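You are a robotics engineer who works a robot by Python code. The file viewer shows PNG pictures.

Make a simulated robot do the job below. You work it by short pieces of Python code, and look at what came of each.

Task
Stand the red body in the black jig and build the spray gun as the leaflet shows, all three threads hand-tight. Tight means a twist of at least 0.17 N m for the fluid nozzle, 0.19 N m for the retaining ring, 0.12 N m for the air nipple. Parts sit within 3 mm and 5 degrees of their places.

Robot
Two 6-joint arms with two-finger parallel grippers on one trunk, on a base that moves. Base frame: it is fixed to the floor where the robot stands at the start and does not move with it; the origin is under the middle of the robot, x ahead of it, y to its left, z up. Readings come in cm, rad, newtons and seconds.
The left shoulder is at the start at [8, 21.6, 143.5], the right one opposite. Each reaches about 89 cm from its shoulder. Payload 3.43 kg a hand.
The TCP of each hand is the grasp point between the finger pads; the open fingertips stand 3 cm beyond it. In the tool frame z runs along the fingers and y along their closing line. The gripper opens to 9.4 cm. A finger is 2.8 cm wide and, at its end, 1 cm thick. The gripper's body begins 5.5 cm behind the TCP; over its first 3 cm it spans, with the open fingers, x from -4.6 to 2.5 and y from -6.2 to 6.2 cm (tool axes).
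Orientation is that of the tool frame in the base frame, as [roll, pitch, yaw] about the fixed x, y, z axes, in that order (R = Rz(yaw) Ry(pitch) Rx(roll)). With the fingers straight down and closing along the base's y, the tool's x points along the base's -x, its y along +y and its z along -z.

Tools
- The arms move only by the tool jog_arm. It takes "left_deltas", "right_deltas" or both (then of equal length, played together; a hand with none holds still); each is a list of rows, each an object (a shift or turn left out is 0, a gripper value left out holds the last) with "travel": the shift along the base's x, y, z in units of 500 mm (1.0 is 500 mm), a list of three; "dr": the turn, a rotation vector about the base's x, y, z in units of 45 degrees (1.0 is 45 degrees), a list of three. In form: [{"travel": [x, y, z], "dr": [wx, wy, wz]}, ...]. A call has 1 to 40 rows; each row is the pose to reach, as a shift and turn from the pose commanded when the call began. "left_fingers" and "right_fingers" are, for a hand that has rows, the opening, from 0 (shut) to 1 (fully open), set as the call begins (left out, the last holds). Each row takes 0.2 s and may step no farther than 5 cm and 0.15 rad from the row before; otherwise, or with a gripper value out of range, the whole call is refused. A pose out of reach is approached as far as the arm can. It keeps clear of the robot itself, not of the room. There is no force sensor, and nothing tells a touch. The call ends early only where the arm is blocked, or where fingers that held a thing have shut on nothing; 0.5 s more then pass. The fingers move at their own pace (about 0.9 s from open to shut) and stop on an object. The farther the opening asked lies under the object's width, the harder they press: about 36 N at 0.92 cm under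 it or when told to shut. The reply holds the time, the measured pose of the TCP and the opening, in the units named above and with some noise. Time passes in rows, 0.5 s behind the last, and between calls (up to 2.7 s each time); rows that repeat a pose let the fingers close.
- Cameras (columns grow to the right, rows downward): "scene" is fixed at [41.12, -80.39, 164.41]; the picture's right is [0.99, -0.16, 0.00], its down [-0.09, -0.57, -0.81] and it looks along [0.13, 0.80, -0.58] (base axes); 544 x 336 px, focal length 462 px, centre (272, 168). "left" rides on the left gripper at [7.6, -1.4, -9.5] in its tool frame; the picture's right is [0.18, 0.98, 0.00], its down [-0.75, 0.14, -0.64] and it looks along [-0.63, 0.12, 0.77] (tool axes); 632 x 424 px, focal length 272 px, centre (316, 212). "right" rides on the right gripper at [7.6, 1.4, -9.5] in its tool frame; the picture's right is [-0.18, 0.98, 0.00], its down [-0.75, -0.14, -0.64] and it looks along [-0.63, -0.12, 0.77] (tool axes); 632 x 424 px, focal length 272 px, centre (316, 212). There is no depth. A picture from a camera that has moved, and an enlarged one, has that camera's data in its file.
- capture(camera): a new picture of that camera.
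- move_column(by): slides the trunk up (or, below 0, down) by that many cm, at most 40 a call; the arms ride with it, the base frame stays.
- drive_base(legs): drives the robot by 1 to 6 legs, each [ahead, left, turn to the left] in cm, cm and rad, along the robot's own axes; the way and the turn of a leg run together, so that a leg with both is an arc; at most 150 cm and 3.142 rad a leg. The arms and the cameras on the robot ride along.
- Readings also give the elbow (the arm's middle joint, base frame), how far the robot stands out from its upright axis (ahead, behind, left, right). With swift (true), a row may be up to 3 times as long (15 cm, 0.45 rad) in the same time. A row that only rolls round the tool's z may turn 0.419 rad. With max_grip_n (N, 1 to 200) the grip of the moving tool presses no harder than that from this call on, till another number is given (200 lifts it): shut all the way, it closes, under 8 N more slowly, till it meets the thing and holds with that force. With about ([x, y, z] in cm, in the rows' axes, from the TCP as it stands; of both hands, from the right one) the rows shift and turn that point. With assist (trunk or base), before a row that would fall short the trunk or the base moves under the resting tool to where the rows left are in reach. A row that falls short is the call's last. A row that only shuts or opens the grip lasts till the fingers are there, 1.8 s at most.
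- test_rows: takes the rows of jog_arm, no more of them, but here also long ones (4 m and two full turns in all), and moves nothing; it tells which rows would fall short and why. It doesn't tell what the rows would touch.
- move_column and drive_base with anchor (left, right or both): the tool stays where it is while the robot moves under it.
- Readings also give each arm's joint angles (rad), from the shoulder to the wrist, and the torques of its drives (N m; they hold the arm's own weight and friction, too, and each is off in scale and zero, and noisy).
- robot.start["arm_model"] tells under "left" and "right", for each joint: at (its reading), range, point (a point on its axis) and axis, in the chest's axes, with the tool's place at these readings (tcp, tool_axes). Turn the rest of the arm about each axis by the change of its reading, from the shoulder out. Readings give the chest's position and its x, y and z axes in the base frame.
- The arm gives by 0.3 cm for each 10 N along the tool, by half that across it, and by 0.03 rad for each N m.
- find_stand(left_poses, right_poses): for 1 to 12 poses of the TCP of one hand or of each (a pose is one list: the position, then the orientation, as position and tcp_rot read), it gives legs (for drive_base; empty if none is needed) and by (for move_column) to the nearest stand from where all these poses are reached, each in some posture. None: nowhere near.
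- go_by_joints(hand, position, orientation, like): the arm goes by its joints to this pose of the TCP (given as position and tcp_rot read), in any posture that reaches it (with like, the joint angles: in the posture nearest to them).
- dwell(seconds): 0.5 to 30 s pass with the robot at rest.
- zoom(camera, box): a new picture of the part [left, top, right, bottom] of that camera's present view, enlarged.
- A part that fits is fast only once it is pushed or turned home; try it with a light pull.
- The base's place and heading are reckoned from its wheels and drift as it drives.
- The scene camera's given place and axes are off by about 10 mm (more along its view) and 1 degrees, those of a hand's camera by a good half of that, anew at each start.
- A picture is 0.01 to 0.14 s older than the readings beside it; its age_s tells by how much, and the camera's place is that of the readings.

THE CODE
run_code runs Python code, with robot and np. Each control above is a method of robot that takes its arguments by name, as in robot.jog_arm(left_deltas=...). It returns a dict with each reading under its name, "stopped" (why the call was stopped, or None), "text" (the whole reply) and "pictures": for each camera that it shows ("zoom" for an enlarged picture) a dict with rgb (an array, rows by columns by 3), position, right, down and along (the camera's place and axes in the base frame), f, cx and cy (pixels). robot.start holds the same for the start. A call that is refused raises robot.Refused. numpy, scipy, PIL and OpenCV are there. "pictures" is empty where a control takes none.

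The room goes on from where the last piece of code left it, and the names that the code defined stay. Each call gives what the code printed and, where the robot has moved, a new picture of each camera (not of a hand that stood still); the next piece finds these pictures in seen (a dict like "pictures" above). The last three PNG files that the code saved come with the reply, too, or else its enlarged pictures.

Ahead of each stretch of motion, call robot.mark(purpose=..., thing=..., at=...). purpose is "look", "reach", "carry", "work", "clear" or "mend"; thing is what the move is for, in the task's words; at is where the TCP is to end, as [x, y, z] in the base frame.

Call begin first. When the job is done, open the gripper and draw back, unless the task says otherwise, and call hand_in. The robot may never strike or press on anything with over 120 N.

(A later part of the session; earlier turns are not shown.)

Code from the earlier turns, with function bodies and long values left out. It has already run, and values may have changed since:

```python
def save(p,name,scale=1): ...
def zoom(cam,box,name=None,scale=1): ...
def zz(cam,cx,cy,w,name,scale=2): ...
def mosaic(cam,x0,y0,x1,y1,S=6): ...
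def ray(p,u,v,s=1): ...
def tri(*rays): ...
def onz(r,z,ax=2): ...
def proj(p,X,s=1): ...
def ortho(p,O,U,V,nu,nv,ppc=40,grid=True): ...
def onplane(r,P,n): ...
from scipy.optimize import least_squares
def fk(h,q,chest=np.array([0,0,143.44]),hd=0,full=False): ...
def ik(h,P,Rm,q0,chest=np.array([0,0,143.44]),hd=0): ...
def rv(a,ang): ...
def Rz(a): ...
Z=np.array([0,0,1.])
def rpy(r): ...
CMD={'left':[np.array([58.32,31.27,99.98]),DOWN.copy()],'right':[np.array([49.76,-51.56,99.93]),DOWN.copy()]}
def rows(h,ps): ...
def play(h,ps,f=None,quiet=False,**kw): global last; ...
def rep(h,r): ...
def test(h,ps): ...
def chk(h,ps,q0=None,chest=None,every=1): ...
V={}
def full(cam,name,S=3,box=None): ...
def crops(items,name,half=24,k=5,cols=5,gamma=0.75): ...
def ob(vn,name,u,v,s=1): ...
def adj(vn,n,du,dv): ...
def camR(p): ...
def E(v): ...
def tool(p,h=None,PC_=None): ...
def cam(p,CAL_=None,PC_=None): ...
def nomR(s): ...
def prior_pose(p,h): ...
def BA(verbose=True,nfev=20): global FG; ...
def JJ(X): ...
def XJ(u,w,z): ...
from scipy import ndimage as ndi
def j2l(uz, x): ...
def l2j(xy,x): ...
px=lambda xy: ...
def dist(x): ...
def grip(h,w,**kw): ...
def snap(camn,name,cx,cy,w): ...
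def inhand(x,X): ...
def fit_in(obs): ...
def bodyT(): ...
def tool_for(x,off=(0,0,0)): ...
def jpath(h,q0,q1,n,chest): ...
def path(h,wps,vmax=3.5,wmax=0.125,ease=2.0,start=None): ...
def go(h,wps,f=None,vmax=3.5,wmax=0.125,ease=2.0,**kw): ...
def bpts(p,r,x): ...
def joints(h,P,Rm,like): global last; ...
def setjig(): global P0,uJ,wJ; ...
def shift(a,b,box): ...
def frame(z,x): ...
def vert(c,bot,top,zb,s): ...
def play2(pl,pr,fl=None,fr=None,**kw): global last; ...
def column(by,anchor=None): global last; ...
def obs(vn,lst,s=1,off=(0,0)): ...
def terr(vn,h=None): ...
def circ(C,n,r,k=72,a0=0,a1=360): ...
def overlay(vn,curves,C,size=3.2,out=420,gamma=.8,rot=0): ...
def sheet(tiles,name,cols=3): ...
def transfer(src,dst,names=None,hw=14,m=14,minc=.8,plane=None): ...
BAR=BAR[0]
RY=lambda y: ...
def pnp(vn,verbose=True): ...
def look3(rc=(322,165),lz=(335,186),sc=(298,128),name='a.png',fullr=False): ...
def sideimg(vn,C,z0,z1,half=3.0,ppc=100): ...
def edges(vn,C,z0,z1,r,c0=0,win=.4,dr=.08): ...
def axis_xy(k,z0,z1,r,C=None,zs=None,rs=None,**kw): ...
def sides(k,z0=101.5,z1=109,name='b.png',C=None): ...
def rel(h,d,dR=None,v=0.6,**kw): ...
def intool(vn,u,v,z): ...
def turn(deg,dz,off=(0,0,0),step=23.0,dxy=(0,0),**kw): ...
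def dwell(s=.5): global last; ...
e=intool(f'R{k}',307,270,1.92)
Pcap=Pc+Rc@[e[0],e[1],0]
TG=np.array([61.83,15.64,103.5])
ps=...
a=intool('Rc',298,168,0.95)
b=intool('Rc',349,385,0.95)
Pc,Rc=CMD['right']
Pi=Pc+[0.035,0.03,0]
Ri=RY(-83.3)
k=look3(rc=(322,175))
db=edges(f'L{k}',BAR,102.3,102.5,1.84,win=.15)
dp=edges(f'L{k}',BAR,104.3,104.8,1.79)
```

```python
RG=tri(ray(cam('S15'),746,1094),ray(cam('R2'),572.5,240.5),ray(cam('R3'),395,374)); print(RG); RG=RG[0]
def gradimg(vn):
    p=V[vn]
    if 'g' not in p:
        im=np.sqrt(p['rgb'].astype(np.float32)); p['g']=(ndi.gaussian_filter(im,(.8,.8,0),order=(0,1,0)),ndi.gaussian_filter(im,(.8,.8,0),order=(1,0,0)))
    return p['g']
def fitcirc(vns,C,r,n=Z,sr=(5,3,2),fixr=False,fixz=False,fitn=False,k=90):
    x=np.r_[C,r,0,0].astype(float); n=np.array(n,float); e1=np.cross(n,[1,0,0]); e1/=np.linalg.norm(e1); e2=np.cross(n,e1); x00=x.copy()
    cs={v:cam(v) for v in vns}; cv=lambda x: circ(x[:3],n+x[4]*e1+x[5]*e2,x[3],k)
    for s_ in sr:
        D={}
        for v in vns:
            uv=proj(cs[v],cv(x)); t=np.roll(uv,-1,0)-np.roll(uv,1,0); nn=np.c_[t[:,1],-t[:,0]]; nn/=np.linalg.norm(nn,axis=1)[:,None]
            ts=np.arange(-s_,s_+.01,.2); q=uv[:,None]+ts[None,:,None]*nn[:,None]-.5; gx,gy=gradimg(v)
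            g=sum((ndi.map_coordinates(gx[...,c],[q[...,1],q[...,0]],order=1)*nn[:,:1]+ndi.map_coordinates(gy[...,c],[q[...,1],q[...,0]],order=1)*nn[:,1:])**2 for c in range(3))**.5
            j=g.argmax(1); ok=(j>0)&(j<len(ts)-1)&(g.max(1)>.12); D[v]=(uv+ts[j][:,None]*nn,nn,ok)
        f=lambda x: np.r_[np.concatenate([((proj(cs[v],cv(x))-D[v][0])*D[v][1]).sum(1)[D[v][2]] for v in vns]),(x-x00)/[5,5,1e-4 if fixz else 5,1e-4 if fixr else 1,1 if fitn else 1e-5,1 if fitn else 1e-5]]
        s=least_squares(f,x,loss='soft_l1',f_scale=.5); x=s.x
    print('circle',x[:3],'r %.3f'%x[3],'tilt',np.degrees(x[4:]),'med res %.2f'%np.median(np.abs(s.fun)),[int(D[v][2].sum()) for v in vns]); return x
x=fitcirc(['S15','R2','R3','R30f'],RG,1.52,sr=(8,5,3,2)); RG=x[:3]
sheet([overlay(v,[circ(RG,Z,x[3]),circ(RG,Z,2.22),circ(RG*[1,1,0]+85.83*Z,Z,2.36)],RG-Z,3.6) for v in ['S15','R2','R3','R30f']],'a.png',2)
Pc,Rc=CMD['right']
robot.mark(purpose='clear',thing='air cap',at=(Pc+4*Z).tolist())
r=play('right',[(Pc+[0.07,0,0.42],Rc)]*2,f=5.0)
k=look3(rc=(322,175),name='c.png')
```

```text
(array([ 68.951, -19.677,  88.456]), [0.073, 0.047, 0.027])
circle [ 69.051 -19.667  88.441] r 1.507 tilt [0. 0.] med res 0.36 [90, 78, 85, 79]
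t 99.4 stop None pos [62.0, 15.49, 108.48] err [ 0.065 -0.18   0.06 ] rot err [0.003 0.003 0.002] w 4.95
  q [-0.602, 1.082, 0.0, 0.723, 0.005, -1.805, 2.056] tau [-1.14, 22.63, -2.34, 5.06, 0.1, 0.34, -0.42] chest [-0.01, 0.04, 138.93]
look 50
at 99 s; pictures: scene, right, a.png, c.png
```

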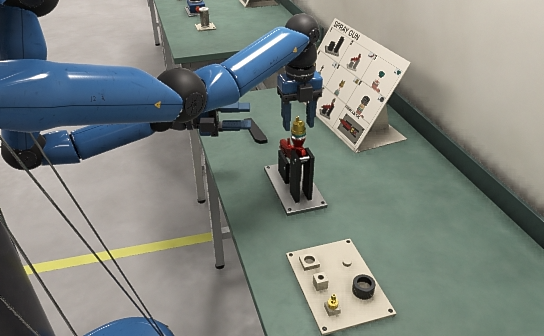

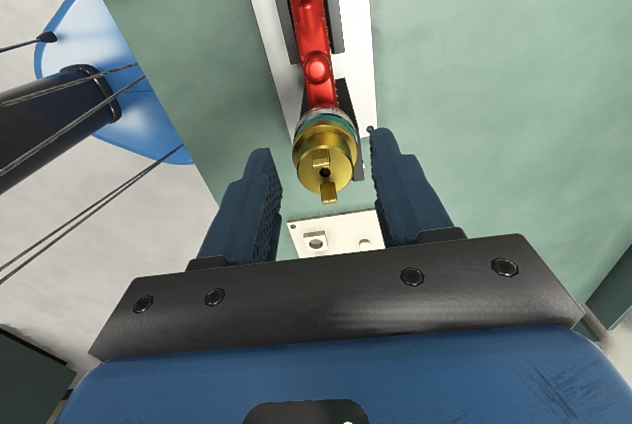

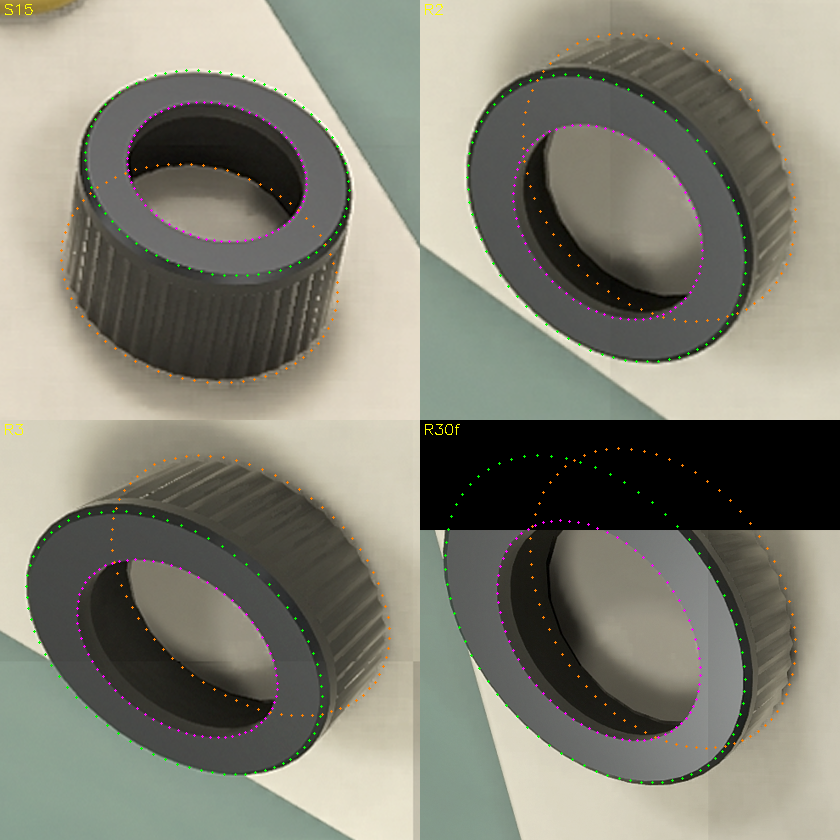

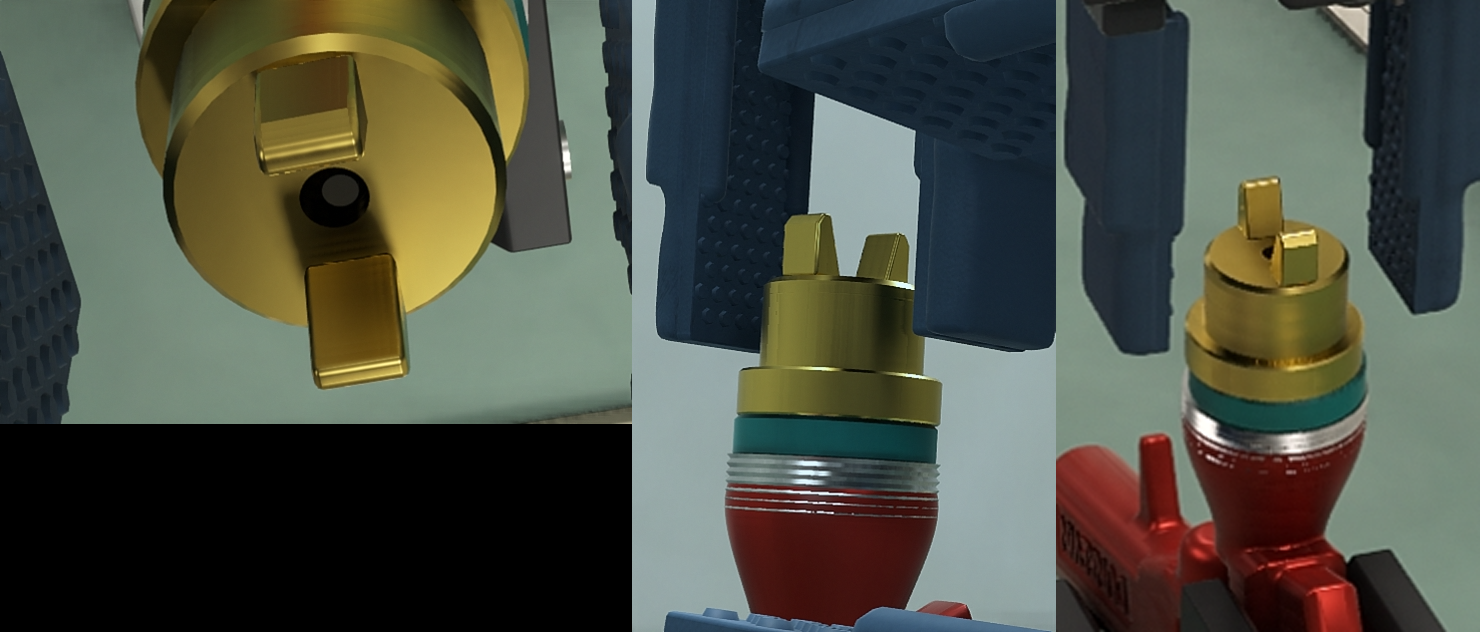

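```python
Pc,Rc=CMD['right']; Pr=np.array([RG[0],RG[1],89.95])+[-0.13,0.04,-0.08]
robot.mark(purpose='reach',thing='retaining ring',at=Pr.tolist())
ps=path('right',[(Pc+3.6*Z,Rc,1.8),([66.5,4,111],RY(-50)),([69,-12,101],RY(25)),(Pr+4.5*Z,RY(70)),(Pr,RY(70),1.6)],wmax=.145); chk('right',ps,every=4); test('right',ps)
r=play('right',ps,f=6.4)
k=look3(rc=(322,175),fullr=True); save(V[f'R{k}f'],'b.png',.7)
x=fitcirc([f'R{k}f'],RG,1.507,fixr=True,fixz=True,sr=(12,5,3,2)); P,Rm=tool(V[f'R{k}f']); e=Rm.T@(x[:3]-P); print(e)
```

```text
0 [ 61.935  15.67  108.876] [-0.6   1.09  0.    0.72  0.   -1.81  2.06] 0.0 elb [ 35.8  -2.3 125.4] wr [ 61.9  15.7 129.4]
4 [ 64.052  10.259 111.547] [-0.52  1.06  0.    0.87  0.   -1.93  1.7 ] 0.0 elb [ 37.   -5.1 124.4] wr [ 64.1  10.3 132. ]
8 [ 66.981   0.921 109.076] [-0.36  0.98  0.    0.95  0.   -1.93  0.98] 0.0 elb [ 38.  -10.1 121.8] wr [ 67.    0.9 129.6]
12 [ 68.058  -5.968 104.77 ] [-0.25  0.9   0.    0.98  0.   -1.87  0.31] 0.0 elb [ 37.6 -13.8 119.3] wr [ 68.1  -6.  125.3]
16 [ 68.969 -12.651 100.399] [-0.14  0.86  0.    0.92  0.   -1.78 -0.36] 0.0 elb [ 37.5 -17.2 118. ] wr [ 69.  -12.7 120.9]
20 [ 68.936 -18.154  95.65 ] [-0.06  0.82  0.    0.83 -0.   -1.66 -1.01] 0.0 elb [ 37.  -19.9 117.1] wr [ 68.9 -18.2 116.2]
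24 [ 68.921 -19.627  90.276] [-0.03  0.86  0.    0.6  -0.   -1.46 -1.19] 0.0 elb [ 37.8 -20.6 118.1] wr [ 68.9 -19.6 110.8]
25 [ 68.921 -19.627  89.87 ] [-0.03  0.87  0.    0.57 -0.   -1.44 -1.19] 0.0 elb [ 38.  -20.6 118.3] wr [ 68.9 -19.6 110.4]
every row is in reach
t 105.0 stop None pos [69.07, -19.61, 89.83] err [ 0.149  0.017 -0.04 ] rot err [ 0.001 -0.003 -0.001] w 6.37
  q [-0.031, 0.864, 0.0, 0.578, 0.002, -1.438, -1.189] tau [-0.71, 20.63, -2.3, 5.11, 0.06, 0.38, -0.45] chest [-0.01, 0.03, 138.93]
look 51
circle [ 69.086 -19.719  88.441] r 1.507 tilt [ 0. -0.] med res 0.23 [87]
[ 0.063 -0.11   1.434]
at 105 s; pictures: scene, right, a.png, b.png
```

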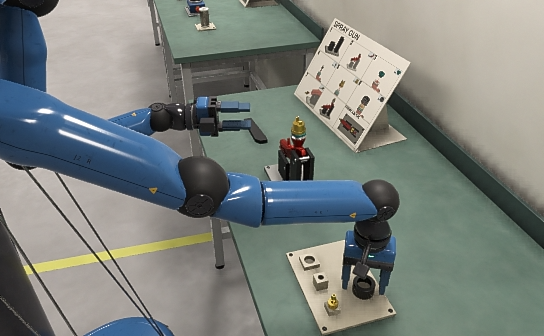

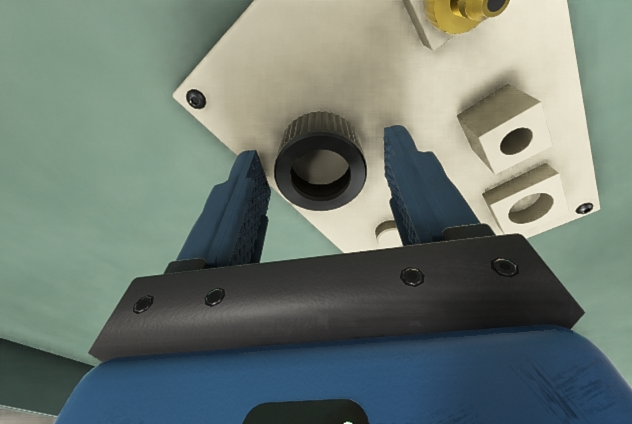

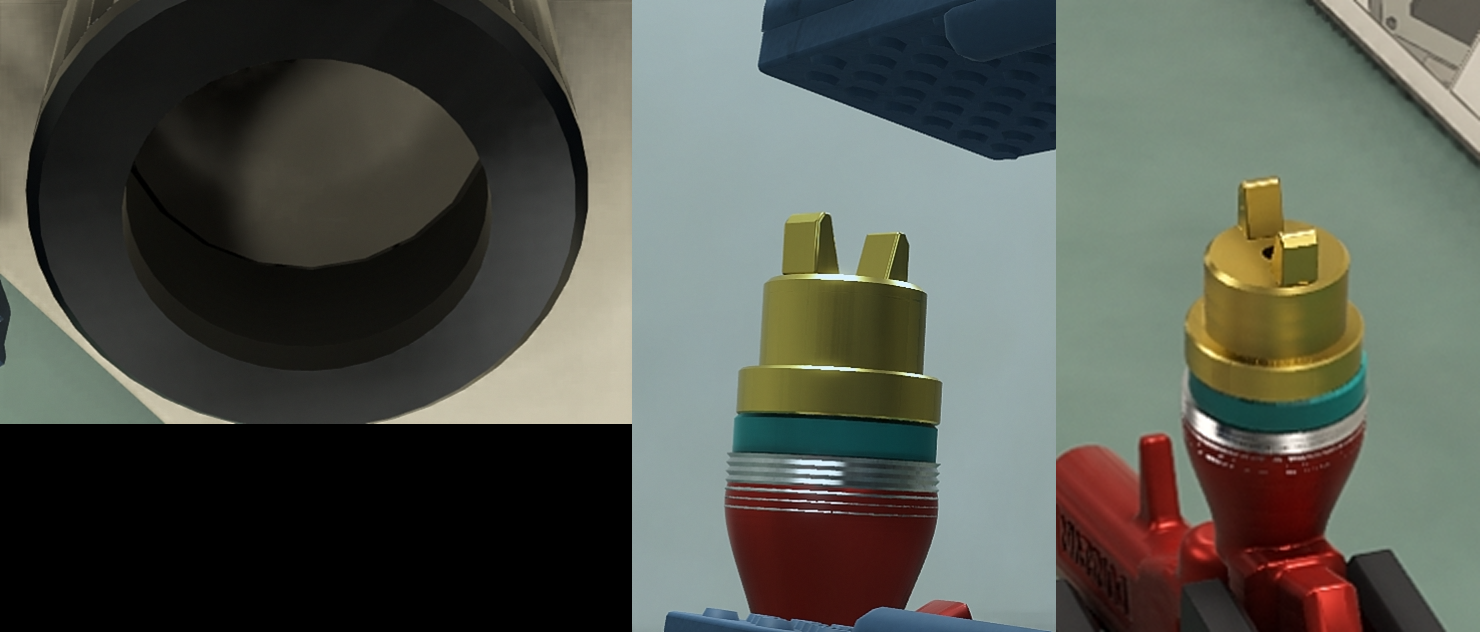

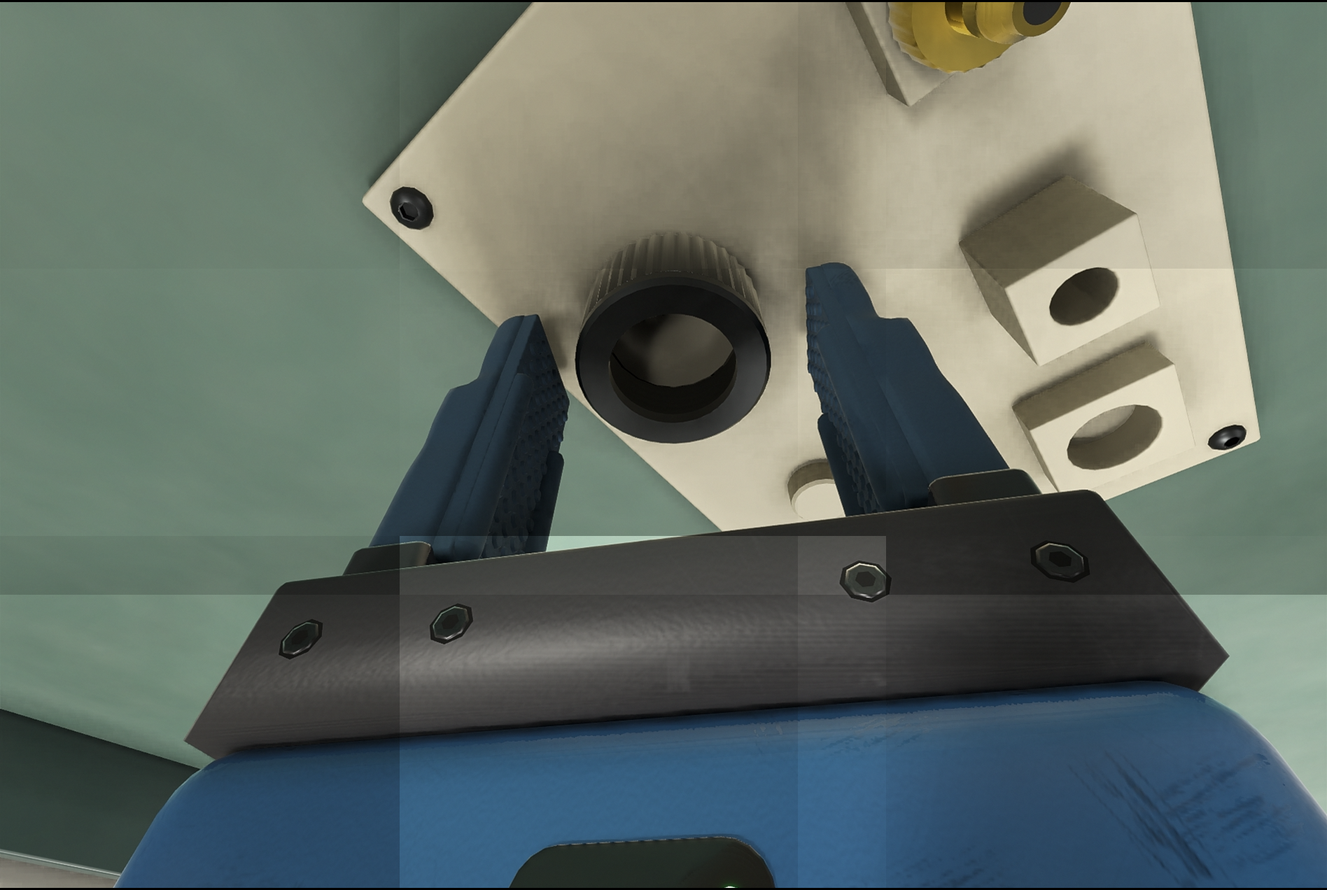

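```python
Pc,Rc=CMD['right']; Pr=Pc+Rc@[0.04,-0.1,0]
r=play('right',[(Pr,Rc)]*5,f=0,max_grip_n=18)
robot.mark(purpose='carry',thing='retaining ring',at=(BAR+3.6*Z).tolist())
TG=np.array([61.86,15.68,103.5])
ps=path('right',[(Pr+3*Z,Rc,1.8),([69.5,-10,103],RY(125)),([67,3,112],RY(175)),(TG+[0.5,-2.0,10],RY(203)),(TG+9.3*Z,RY(205),1.5),(TG+7.5*Z,RY(205),1.0)],wmax=.145)
chk('right',ps,every=4); t=robot.test_rows(right_deltas=rows('right',ps))['text']; print(t,[np.round(JJ(p),1).tolist() for p,_ in ps[-8:]])
if t.startswith('every'):
    r=play('right',ps)
    k=look3(rc=(322,175),fullr=True); sides(k,102.5,110)
    db=axis_xy(k,105.2,106,1.45,zs=(104.3,104.7),rs=1.79,win=.2); dp=axis_xy(k,107.2,107.7,2.34,zs=(107.0,107.4)); print(dp-db)
```

```text
t 106.4 stop None pos [69.08, -19.58, 90.01] err [0.079 0.118 0.14 ] rot err [ 0.001 -0.003 -0.001] w 4.49
  q [-0.031, 0.871, 0.0, 0.564, 0.002, -1.433, -1.189] tau [-1.29, 20.82, -2.22, 5.39, 0.06, 0.26, -0.38] chest [0.01, 0.03, 138.93]
0 [ 69.001 -19.698  90.347] [-0.03  0.86  0.    0.59 -0.   -1.45 -1.19] 0.0 elb [ 37.9 -20.6 118.2] wr [ 69.  -19.7 110.8]
4 [ 69.176 -16.303  96.416] [-0.09  0.84  0.    0.83 -0.   -1.67 -1.47] 0.0 elb [ 37.3 -19.  117.5] wr [ 69.2 -16.3 116.9]
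8 [ 69.411 -10.37  102.513] [-0.18  0.9   0.    0.9   0.   -1.8  -1.96] 0.0 elb [ 38.2 -16.  119.3] wr [ 69.4 -10.4 123. ]
12 [ 67.975  -2.069 108.491] [-0.31  0.97  0.    0.95  0.   -1.92 -2.4 ] 0.0 elb [ 38.4 -11.7 121.5] wr [ 68.   -2.1 129. ]
16 [ 64.741   8.199 112.73 ] [-0.48  1.06  0.    0.91  0.   -1.97 -2.81] 0.0 elb [ 37.5  -6.  124.3] wr [ 64.7   8.2 133.2]
20 [ 61.866  15.658 111.986] [-0.6   1.11  0.    0.77  0.   -1.88 -2.97] 0.0 elb [ 36.1  -2.1 126.2] wr [ 61.9  15.7 132.5]
22 [ 61.86  15.68 111.  ] [-0.6   1.1   0.    0.76  0.   -1.86 -2.97] 0.0 elb [ 36.   -2.2 125.9] wr [ 61.9  15.7 131.5]
every row is in reach [[-13.6, 4.8, 112.2], [-10.4, 3.9, 112.7], [-7.1, 3.0, 113.1], [-4.5, 2.4, 113.2], [-3.1, 2.1, 112.8], [-2.6, 2.1, 112.0], [-2.6, 2.1, 111.3], [-2.6, 2.1, 111.0]]
t 111.3 stop None pos [61.94, 15.65, 110.97] err [ 0.08 -0.03 -0.03] rot err [ 0.002 -0.002  0.001] w 4.49
  q [-0.604, 1.101, 0.0, 0.763, 0.0, -1.862, -2.976] tau [-1.39, 22.25, -2.45, 5.54, 0.07, 0.4, -0.37] chest [0.01, 0.04, 138.93]
look 52
  L 0.105 r 1.445  S -0.040 r 1.790 -> [-0.061 -0.086]
  L 0.070 r 2.300  S -0.025 r 2.265 -> [-0.039 -0.059]
[0.022 0.028 0.   ]
at 111 s; pictures: scene, right, a.png, b.png
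```

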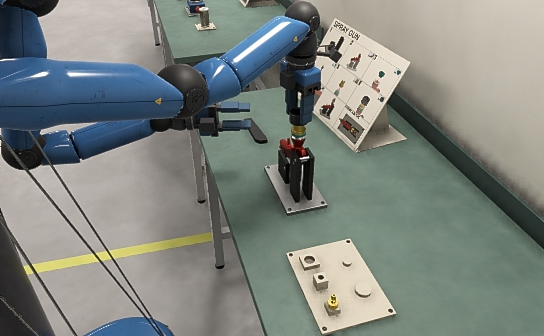

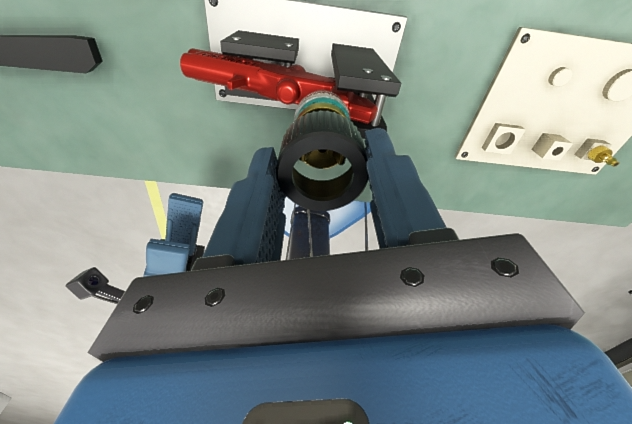

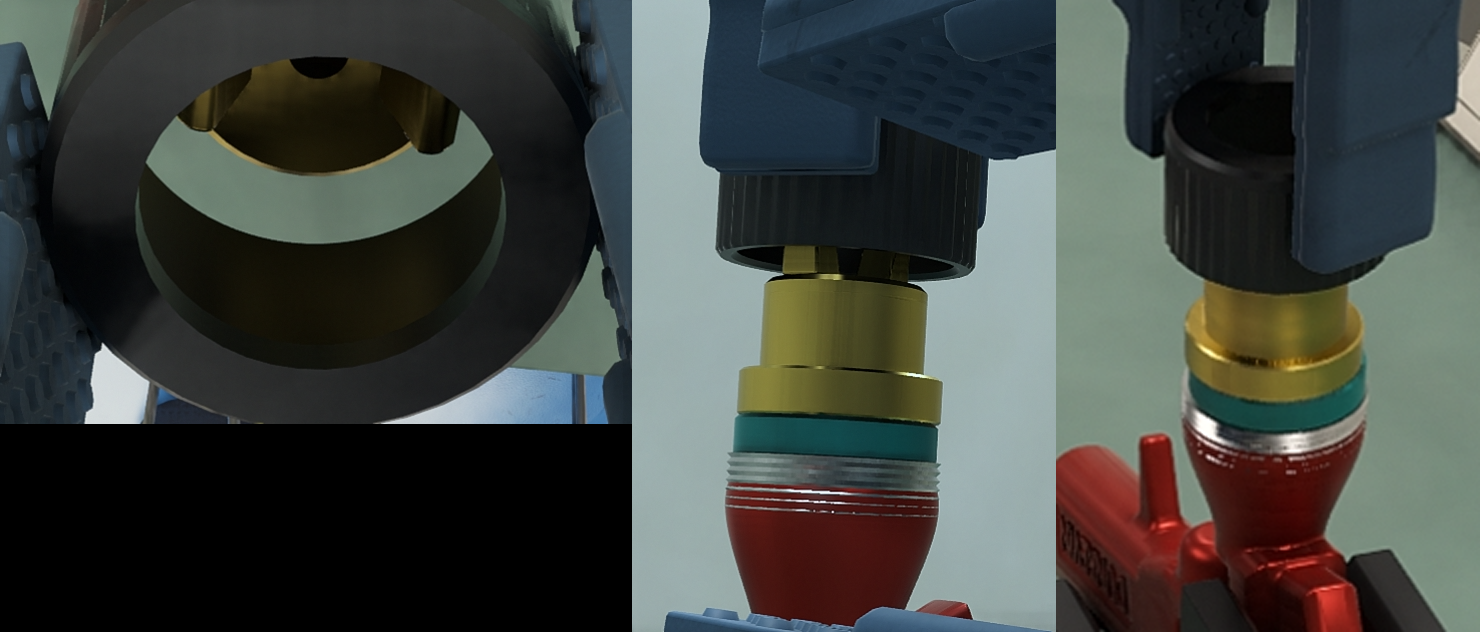

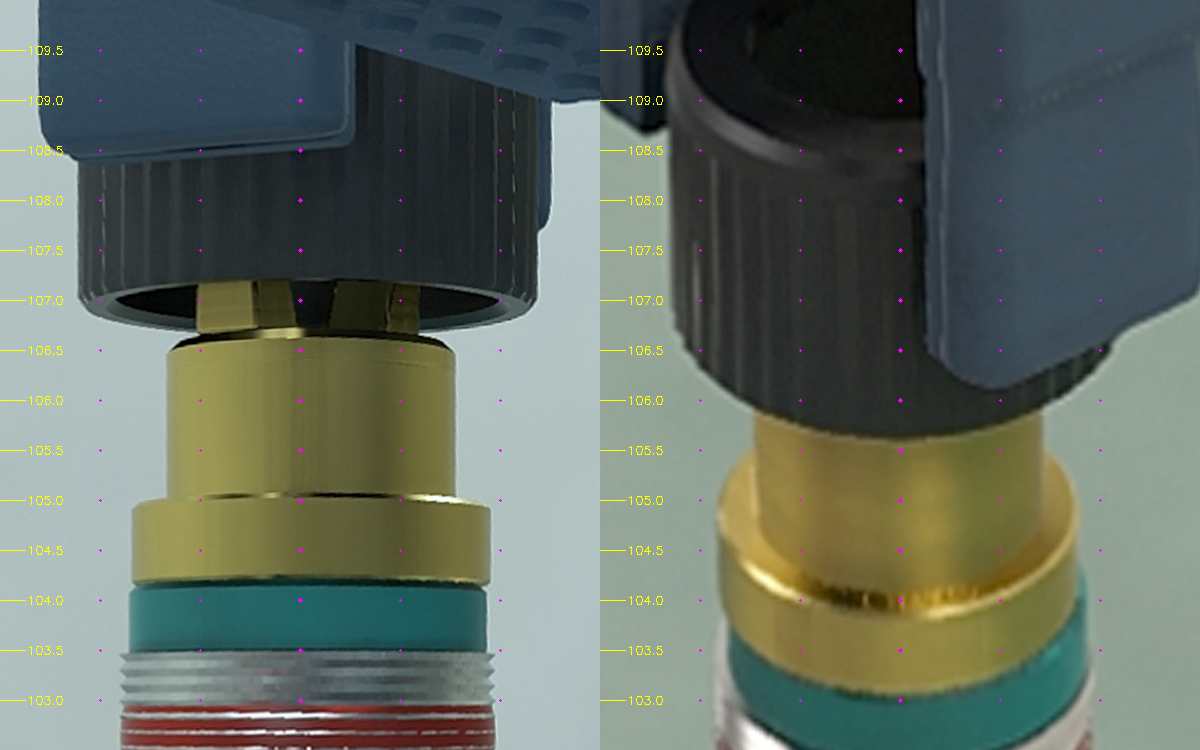

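```python
Pc,Rc=CMD['right']
r=play('right',[(Pc-z*Z,Rc) for z in (0.4,1.1,1.8,2.4,2.8,3.1,3.3)])
k=look3(rc=(322,175),fullr=True); sides(k)
db=edges(f'L{k}',BAR,102.3,102.5,1.84,win=.15); dp=axis_xy(k,103.9,104.4,2.3,zs=(103.8,104.1),dr=.03); print(db,dp)
```

```text
t 112.9 stop None pos [61.99, 15.6, 107.9] err [ 0.13 -0.08  0.2 ] rot err [ 0.003 -0.004 -0.001] w 4.49
  q [-0.602, 1.077, 0.0, 0.714, 0.0, -1.785, -2.976] tau [-1.57, 22.86, -2.33, 5.17, 0.03, 0.38, -0.34] chest [0.01, 0.03, 138.93]
look 53
  L 0.090 r 2.290  S 0.055 r 2.285 -> [ 0.024 -0.142]
(np.float64(0.0750000000000002), np.float64(1.854999999999998), array([-0.664, -0.748,  0.   ])) [ 0.024 -0.142  0.   ]
at 113 s; pictures: scene, right, a.png, b.png
```

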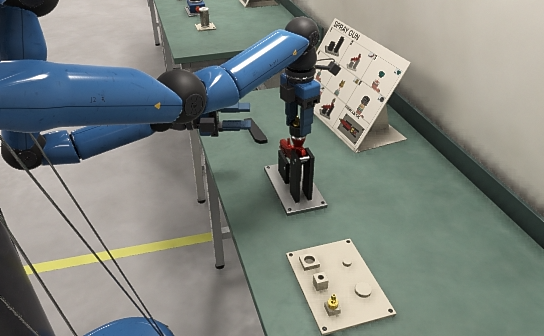

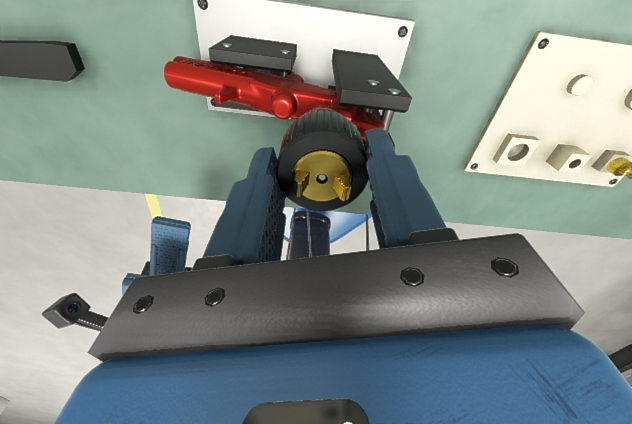

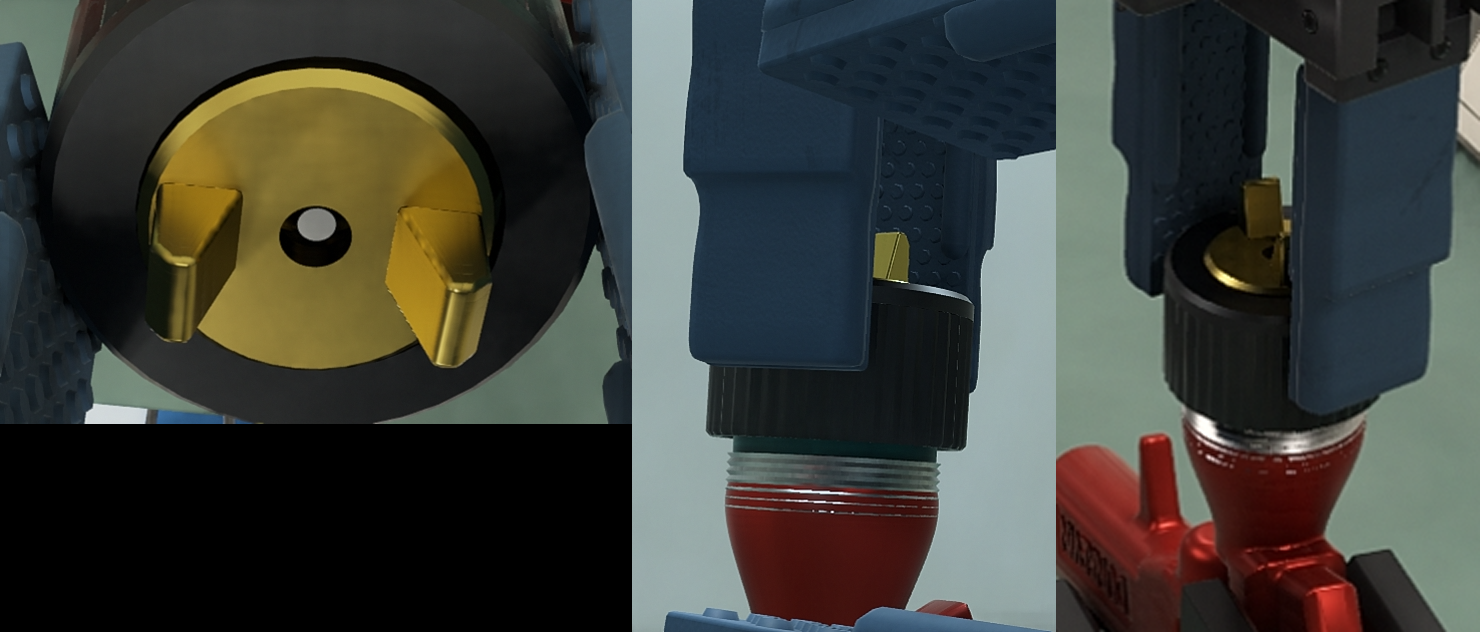

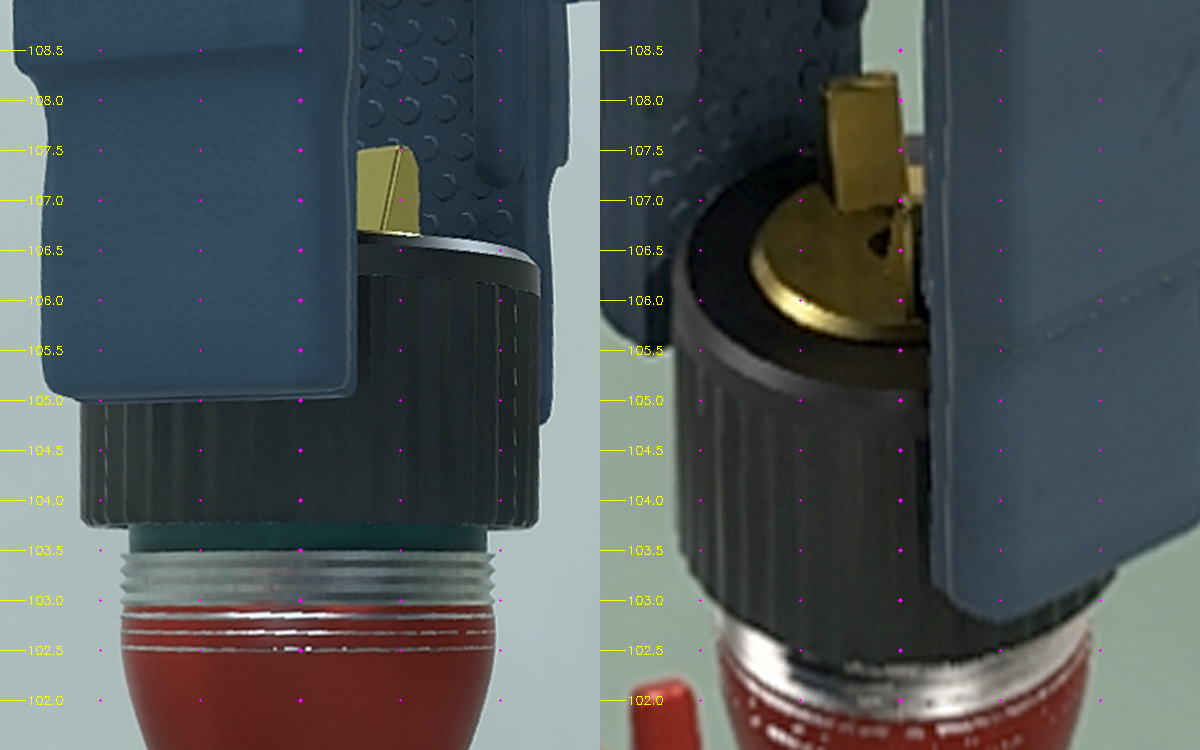

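```python
Pc,Rc=CMD['right']
r=play('right',[(Pc+[-0.01,0.02,0]-z*Z,Rc) for z in (0.3,0.6,0.85)])
k=look3(rc=(322,175),fullr=True); sides(k)
def ring_in(k):
    P,Rm=tool(V[f'R{k}']); x=fitcirc([f'R{k}'],P+Rm@[0,0,1.5],2.2,n=Rm[:,2],sr=(8,4,3,2),fixz=True); print('in tool',Rm.T@(x[:3]-P))
    x=fitcirc([f'R{k}'],P+Rm@[0,0,1.5],1.507,n=Rm[:,2],sr=(4,3,2),fixz=True); print('in tool',Rm.T@(x[:3]-P))
ring_in(52); ring_in(k)
```

```text
t 113.6 stop None pos [62.09, 15.53, 107.24] err [ 0.24 -0.17  0.39] rot err [ 0.004 -0.005  0.001] w 4.49
  q [-0.604, 1.073, 0.0, 0.703, 0.0, -1.772, -2.976] tau [-2.1, 19.56, -2.29, 4.52, 0.19, 0.31, -0.39] chest [-0.04, -0.01, 138.94]
look 54
circle [ 61.933  15.651 109.512] r 2.190 tilt [ 0. -0.] med res 0.40 [64]
in tool [ 0.019 -0.008  1.5  ]
circle [ 61.934  15.65  109.512] r 1.511 tilt [-0. -0.] med res 0.33 [90]
in tool [ 0.02  -0.007  1.5  ]
circle [ 62.008  15.62  105.675] r 2.191 tilt [ 0. -0.] med res 0.21 [65]
in tool [ 0.021 -0.006  1.5  ]
circle [ 62.008  15.619 105.675] r 1.509 tilt [ 0. -0.] med res 0.21 [55]
in tool [ 0.021 -0.005  1.5  ]
at 114 s; pictures: scene, right, a.png, b.png
```

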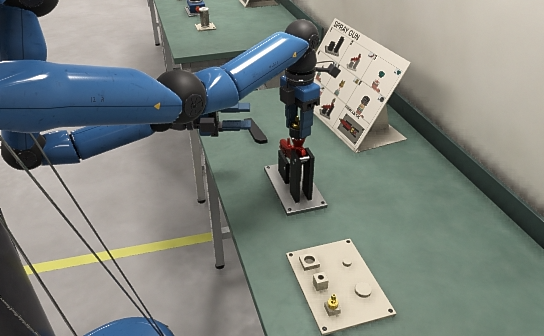

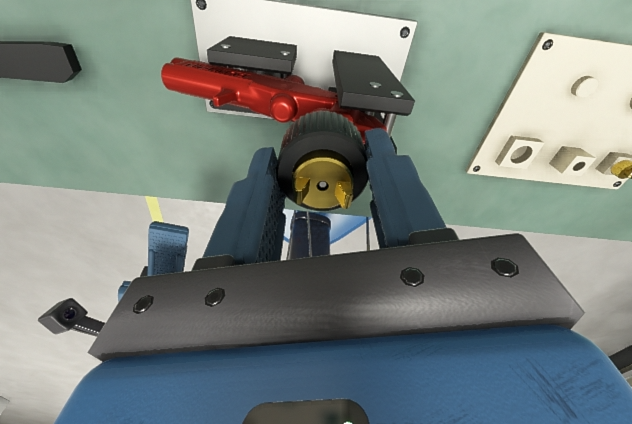

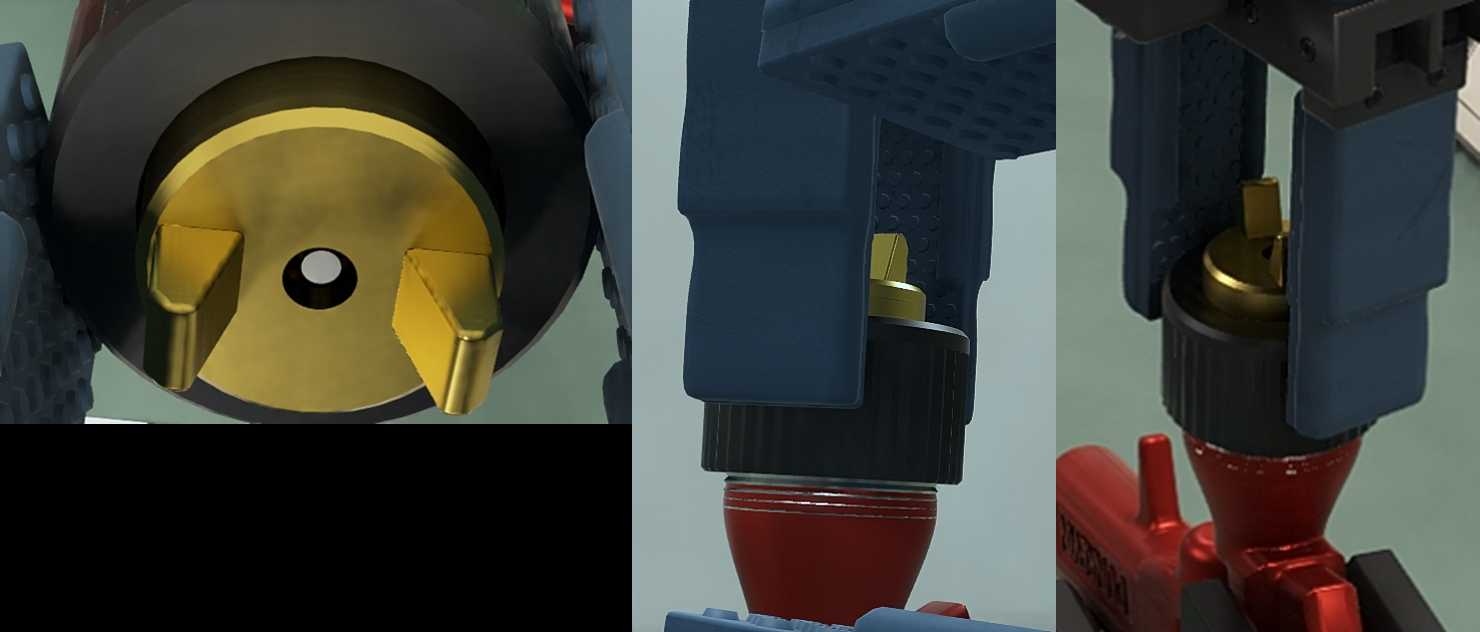

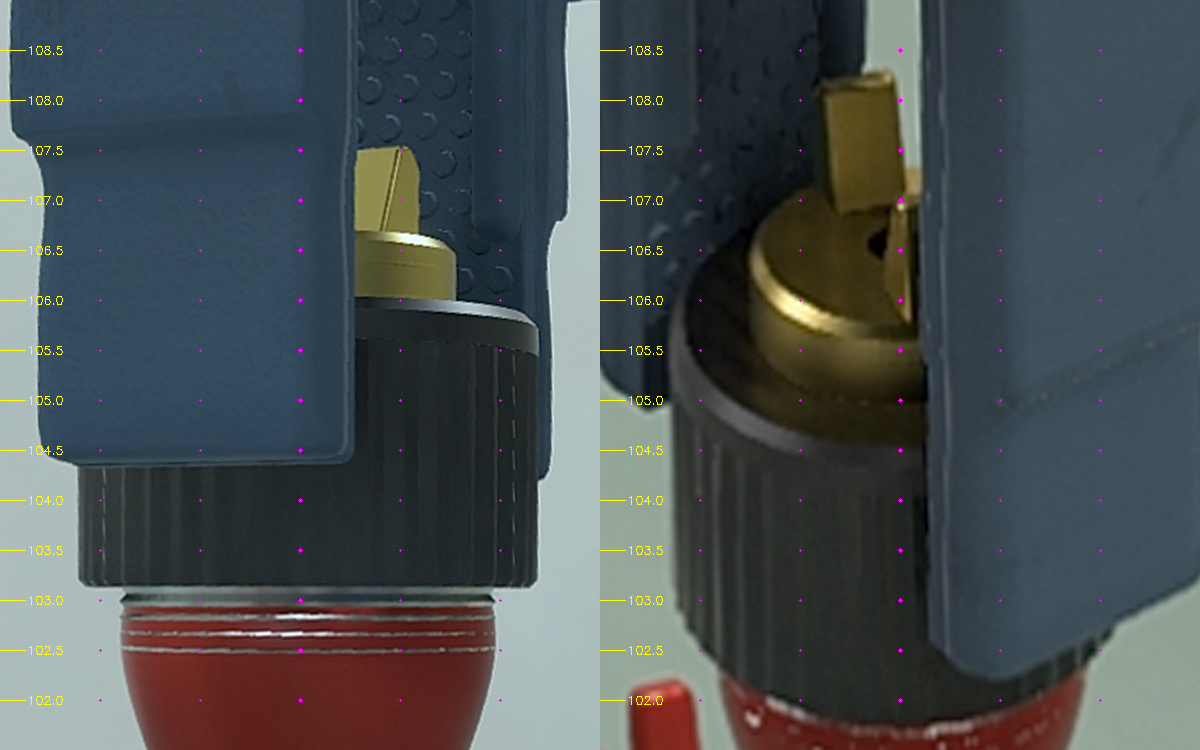

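```python
robot.mark(purpose='work',thing='retaining ring',at=(CMD['right'][0]-0.2*Z).tolist())
r=turn(-340,-0.15,off=(0.01,0,0))
k=look3(rc=(322,175)); sides(k)
```

```text
t 117.3 stop None pos [61.98, 15.48, 107.16] err [ 0.128 -0.217  0.46 ] rot err [ 0.004 -0.003  0.002] w 4.49
  q [-0.602, 1.075, 0.0, 0.693, 0.0, -1.766, 2.96] tau [-2.09, 18.6, -2.34, 3.95, 0.68, 0.28, -0.32] chest [-0.06, 0.01, 138.93]
look 55
at 117 s; pictures: scene, right, a.png, b.png
```

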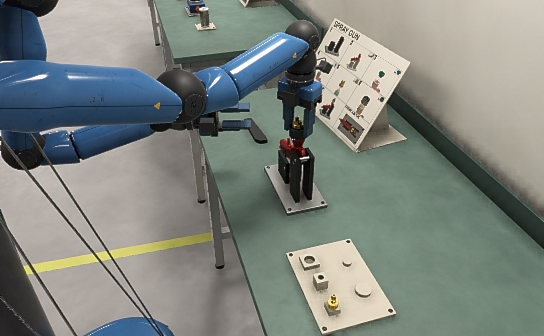

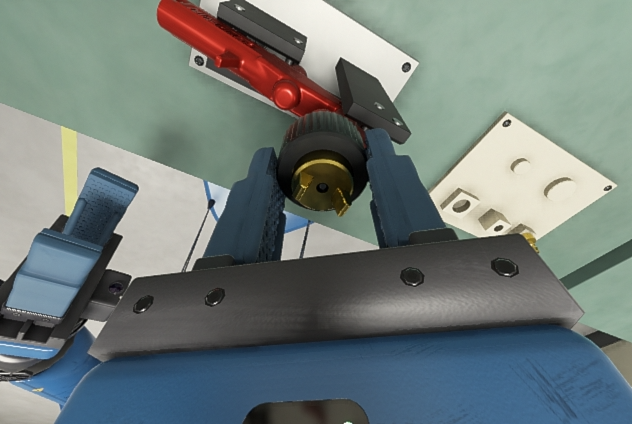

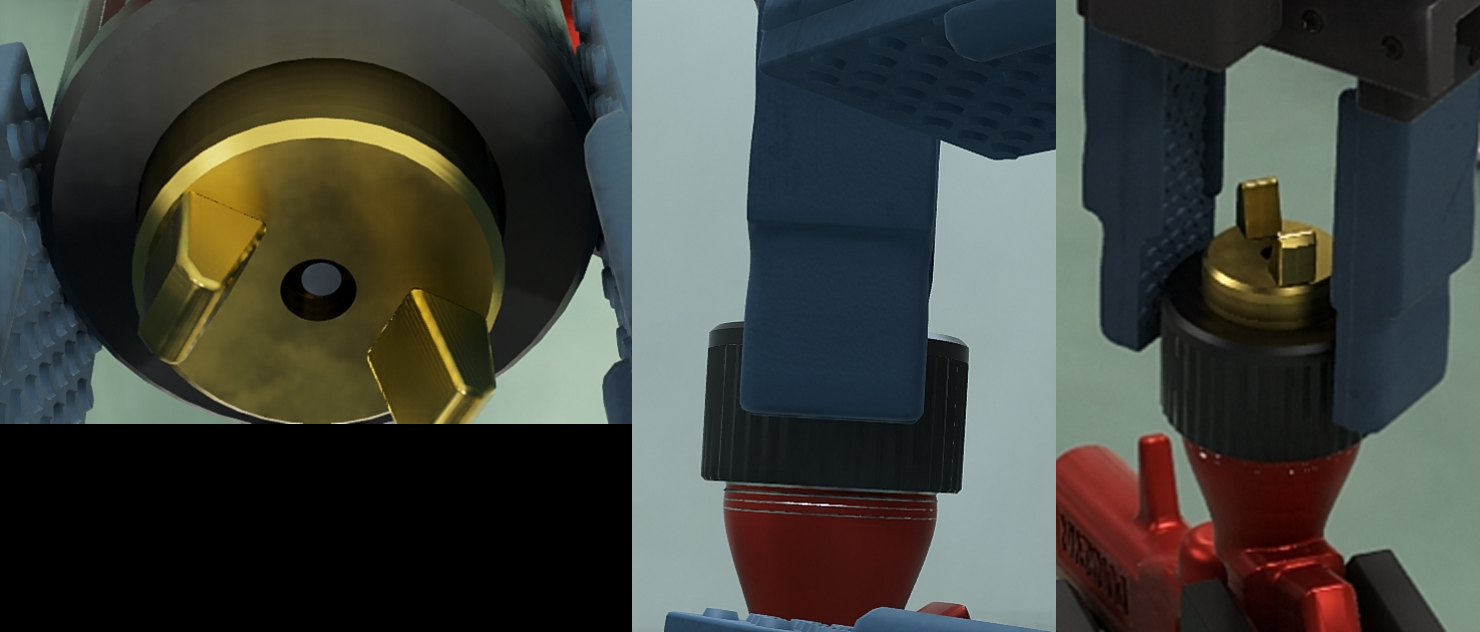

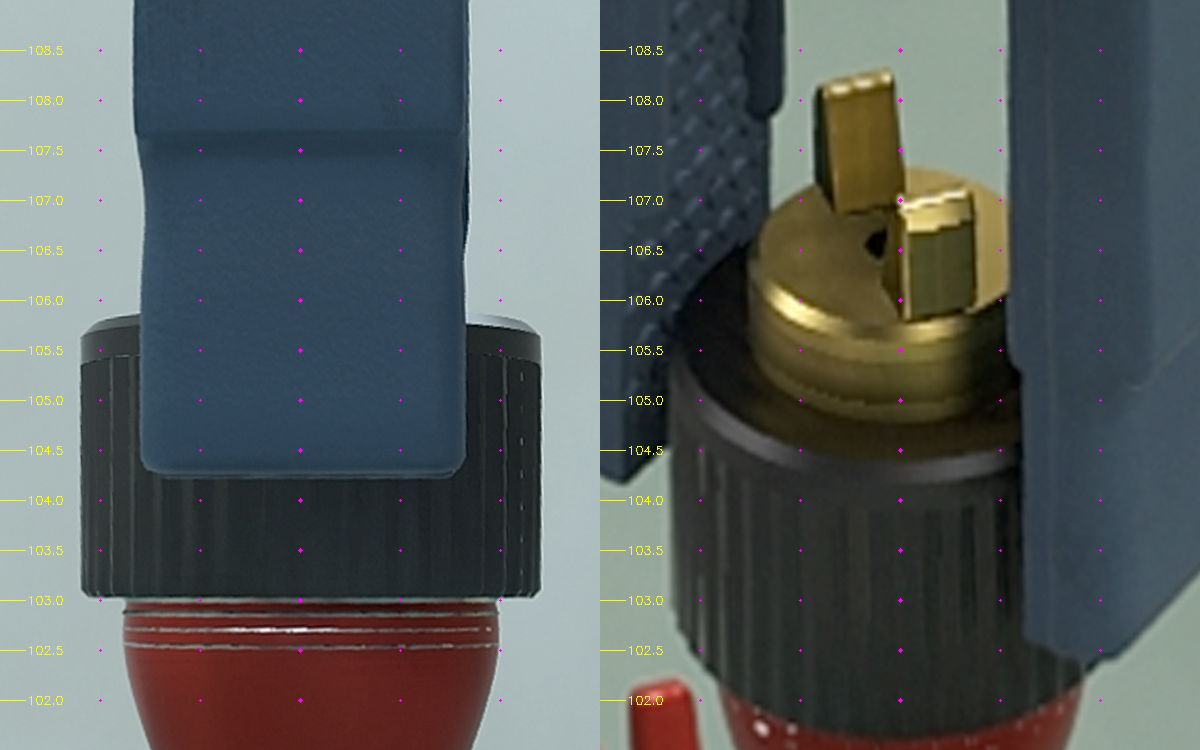

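```python
def ring_c(k):
    P,Rm=tool(V[f'R{k}']); x=fitcirc([f'R{k}'],P+Rm@[0,0,1.5],2.19,n=Rm[:,2],sr=(10,6,3,2),fixr=True); e=Rm.T@(x[:3]-P); print('in tool',e); return e
Pc,Rc=CMD['right']
play('right',[(Pc+[0.02,-0.03,0.25],Rc)],f=5.7)
turn(340,0)
k=look3(rc=(322,172),name='c.png'); e=ring_c(k)
grip('right',0,max_grip_n=18)
r=turn(-340,-0.19)
k=look3(rc=(322,175)); sides(k)
```

```text
t 118.0 stop None pos [62.03, 15.66, 106.99] err [ 0.158 -0.007  0.04 ] rot err [ 0.003 -0.002  0.002] w 5.72
  q [-0.602, 1.072, 0.0, 0.696, 0.0, -1.766, 2.96] tau [-1.08, 21.96, -2.31, 5.61, 0.09, 0.32, -0.38] chest [-0.0, 0.05, 138.93]
t 121.7 stop None pos [61.99, 15.66, 106.93] err [ 0.118 -0.007 -0.02 ] rot err [-0.002 -0.002  0.004] w 5.72
  q [-0.604, 1.082, 0.0, 0.675, -0.002, -1.759, -2.978] tau [-1.35, 22.36, -2.24, 5.31, 0.05, 0.28, -0.39] chest [-0.0, 0.04, 138.93]
look 56
circle [ 62.107  15.736 105.733] r 2.190 tilt [0. 0.] med res 0.52 [38]
in tool [0.154 0.012 1.153]
t 122.8 stop None pos [62.18, 15.73, 107.0] err [0.308 0.063 0.05 ] rot err [-0.002 -0.001  0.004] w 4.55
  q [-0.604, 1.086, 0.0, 0.668, -0.002, -1.756, -2.978] tau [-1.6, 23.05, -2.25, 5.53, 0.26, 0.41, -0.4] chest [0.01, 0.03, 138.93]
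t 126.4 stop None pos [61.97, 15.69, 106.88] err [0.098 0.023 0.12 ] rot err [-0.001 -0.003  0.001] w 4.53
  q [-0.604, 1.079, 0.0, 0.677, -0.002, -1.754, 2.958] tau [-0.46, 21.43, -2.38, 4.76, -0.31, -0.11, -0.36] chest [-0.01, 0.08, 138.93]
look 57
at 126 s; pictures: scene, c.png, a.png, b.png
```

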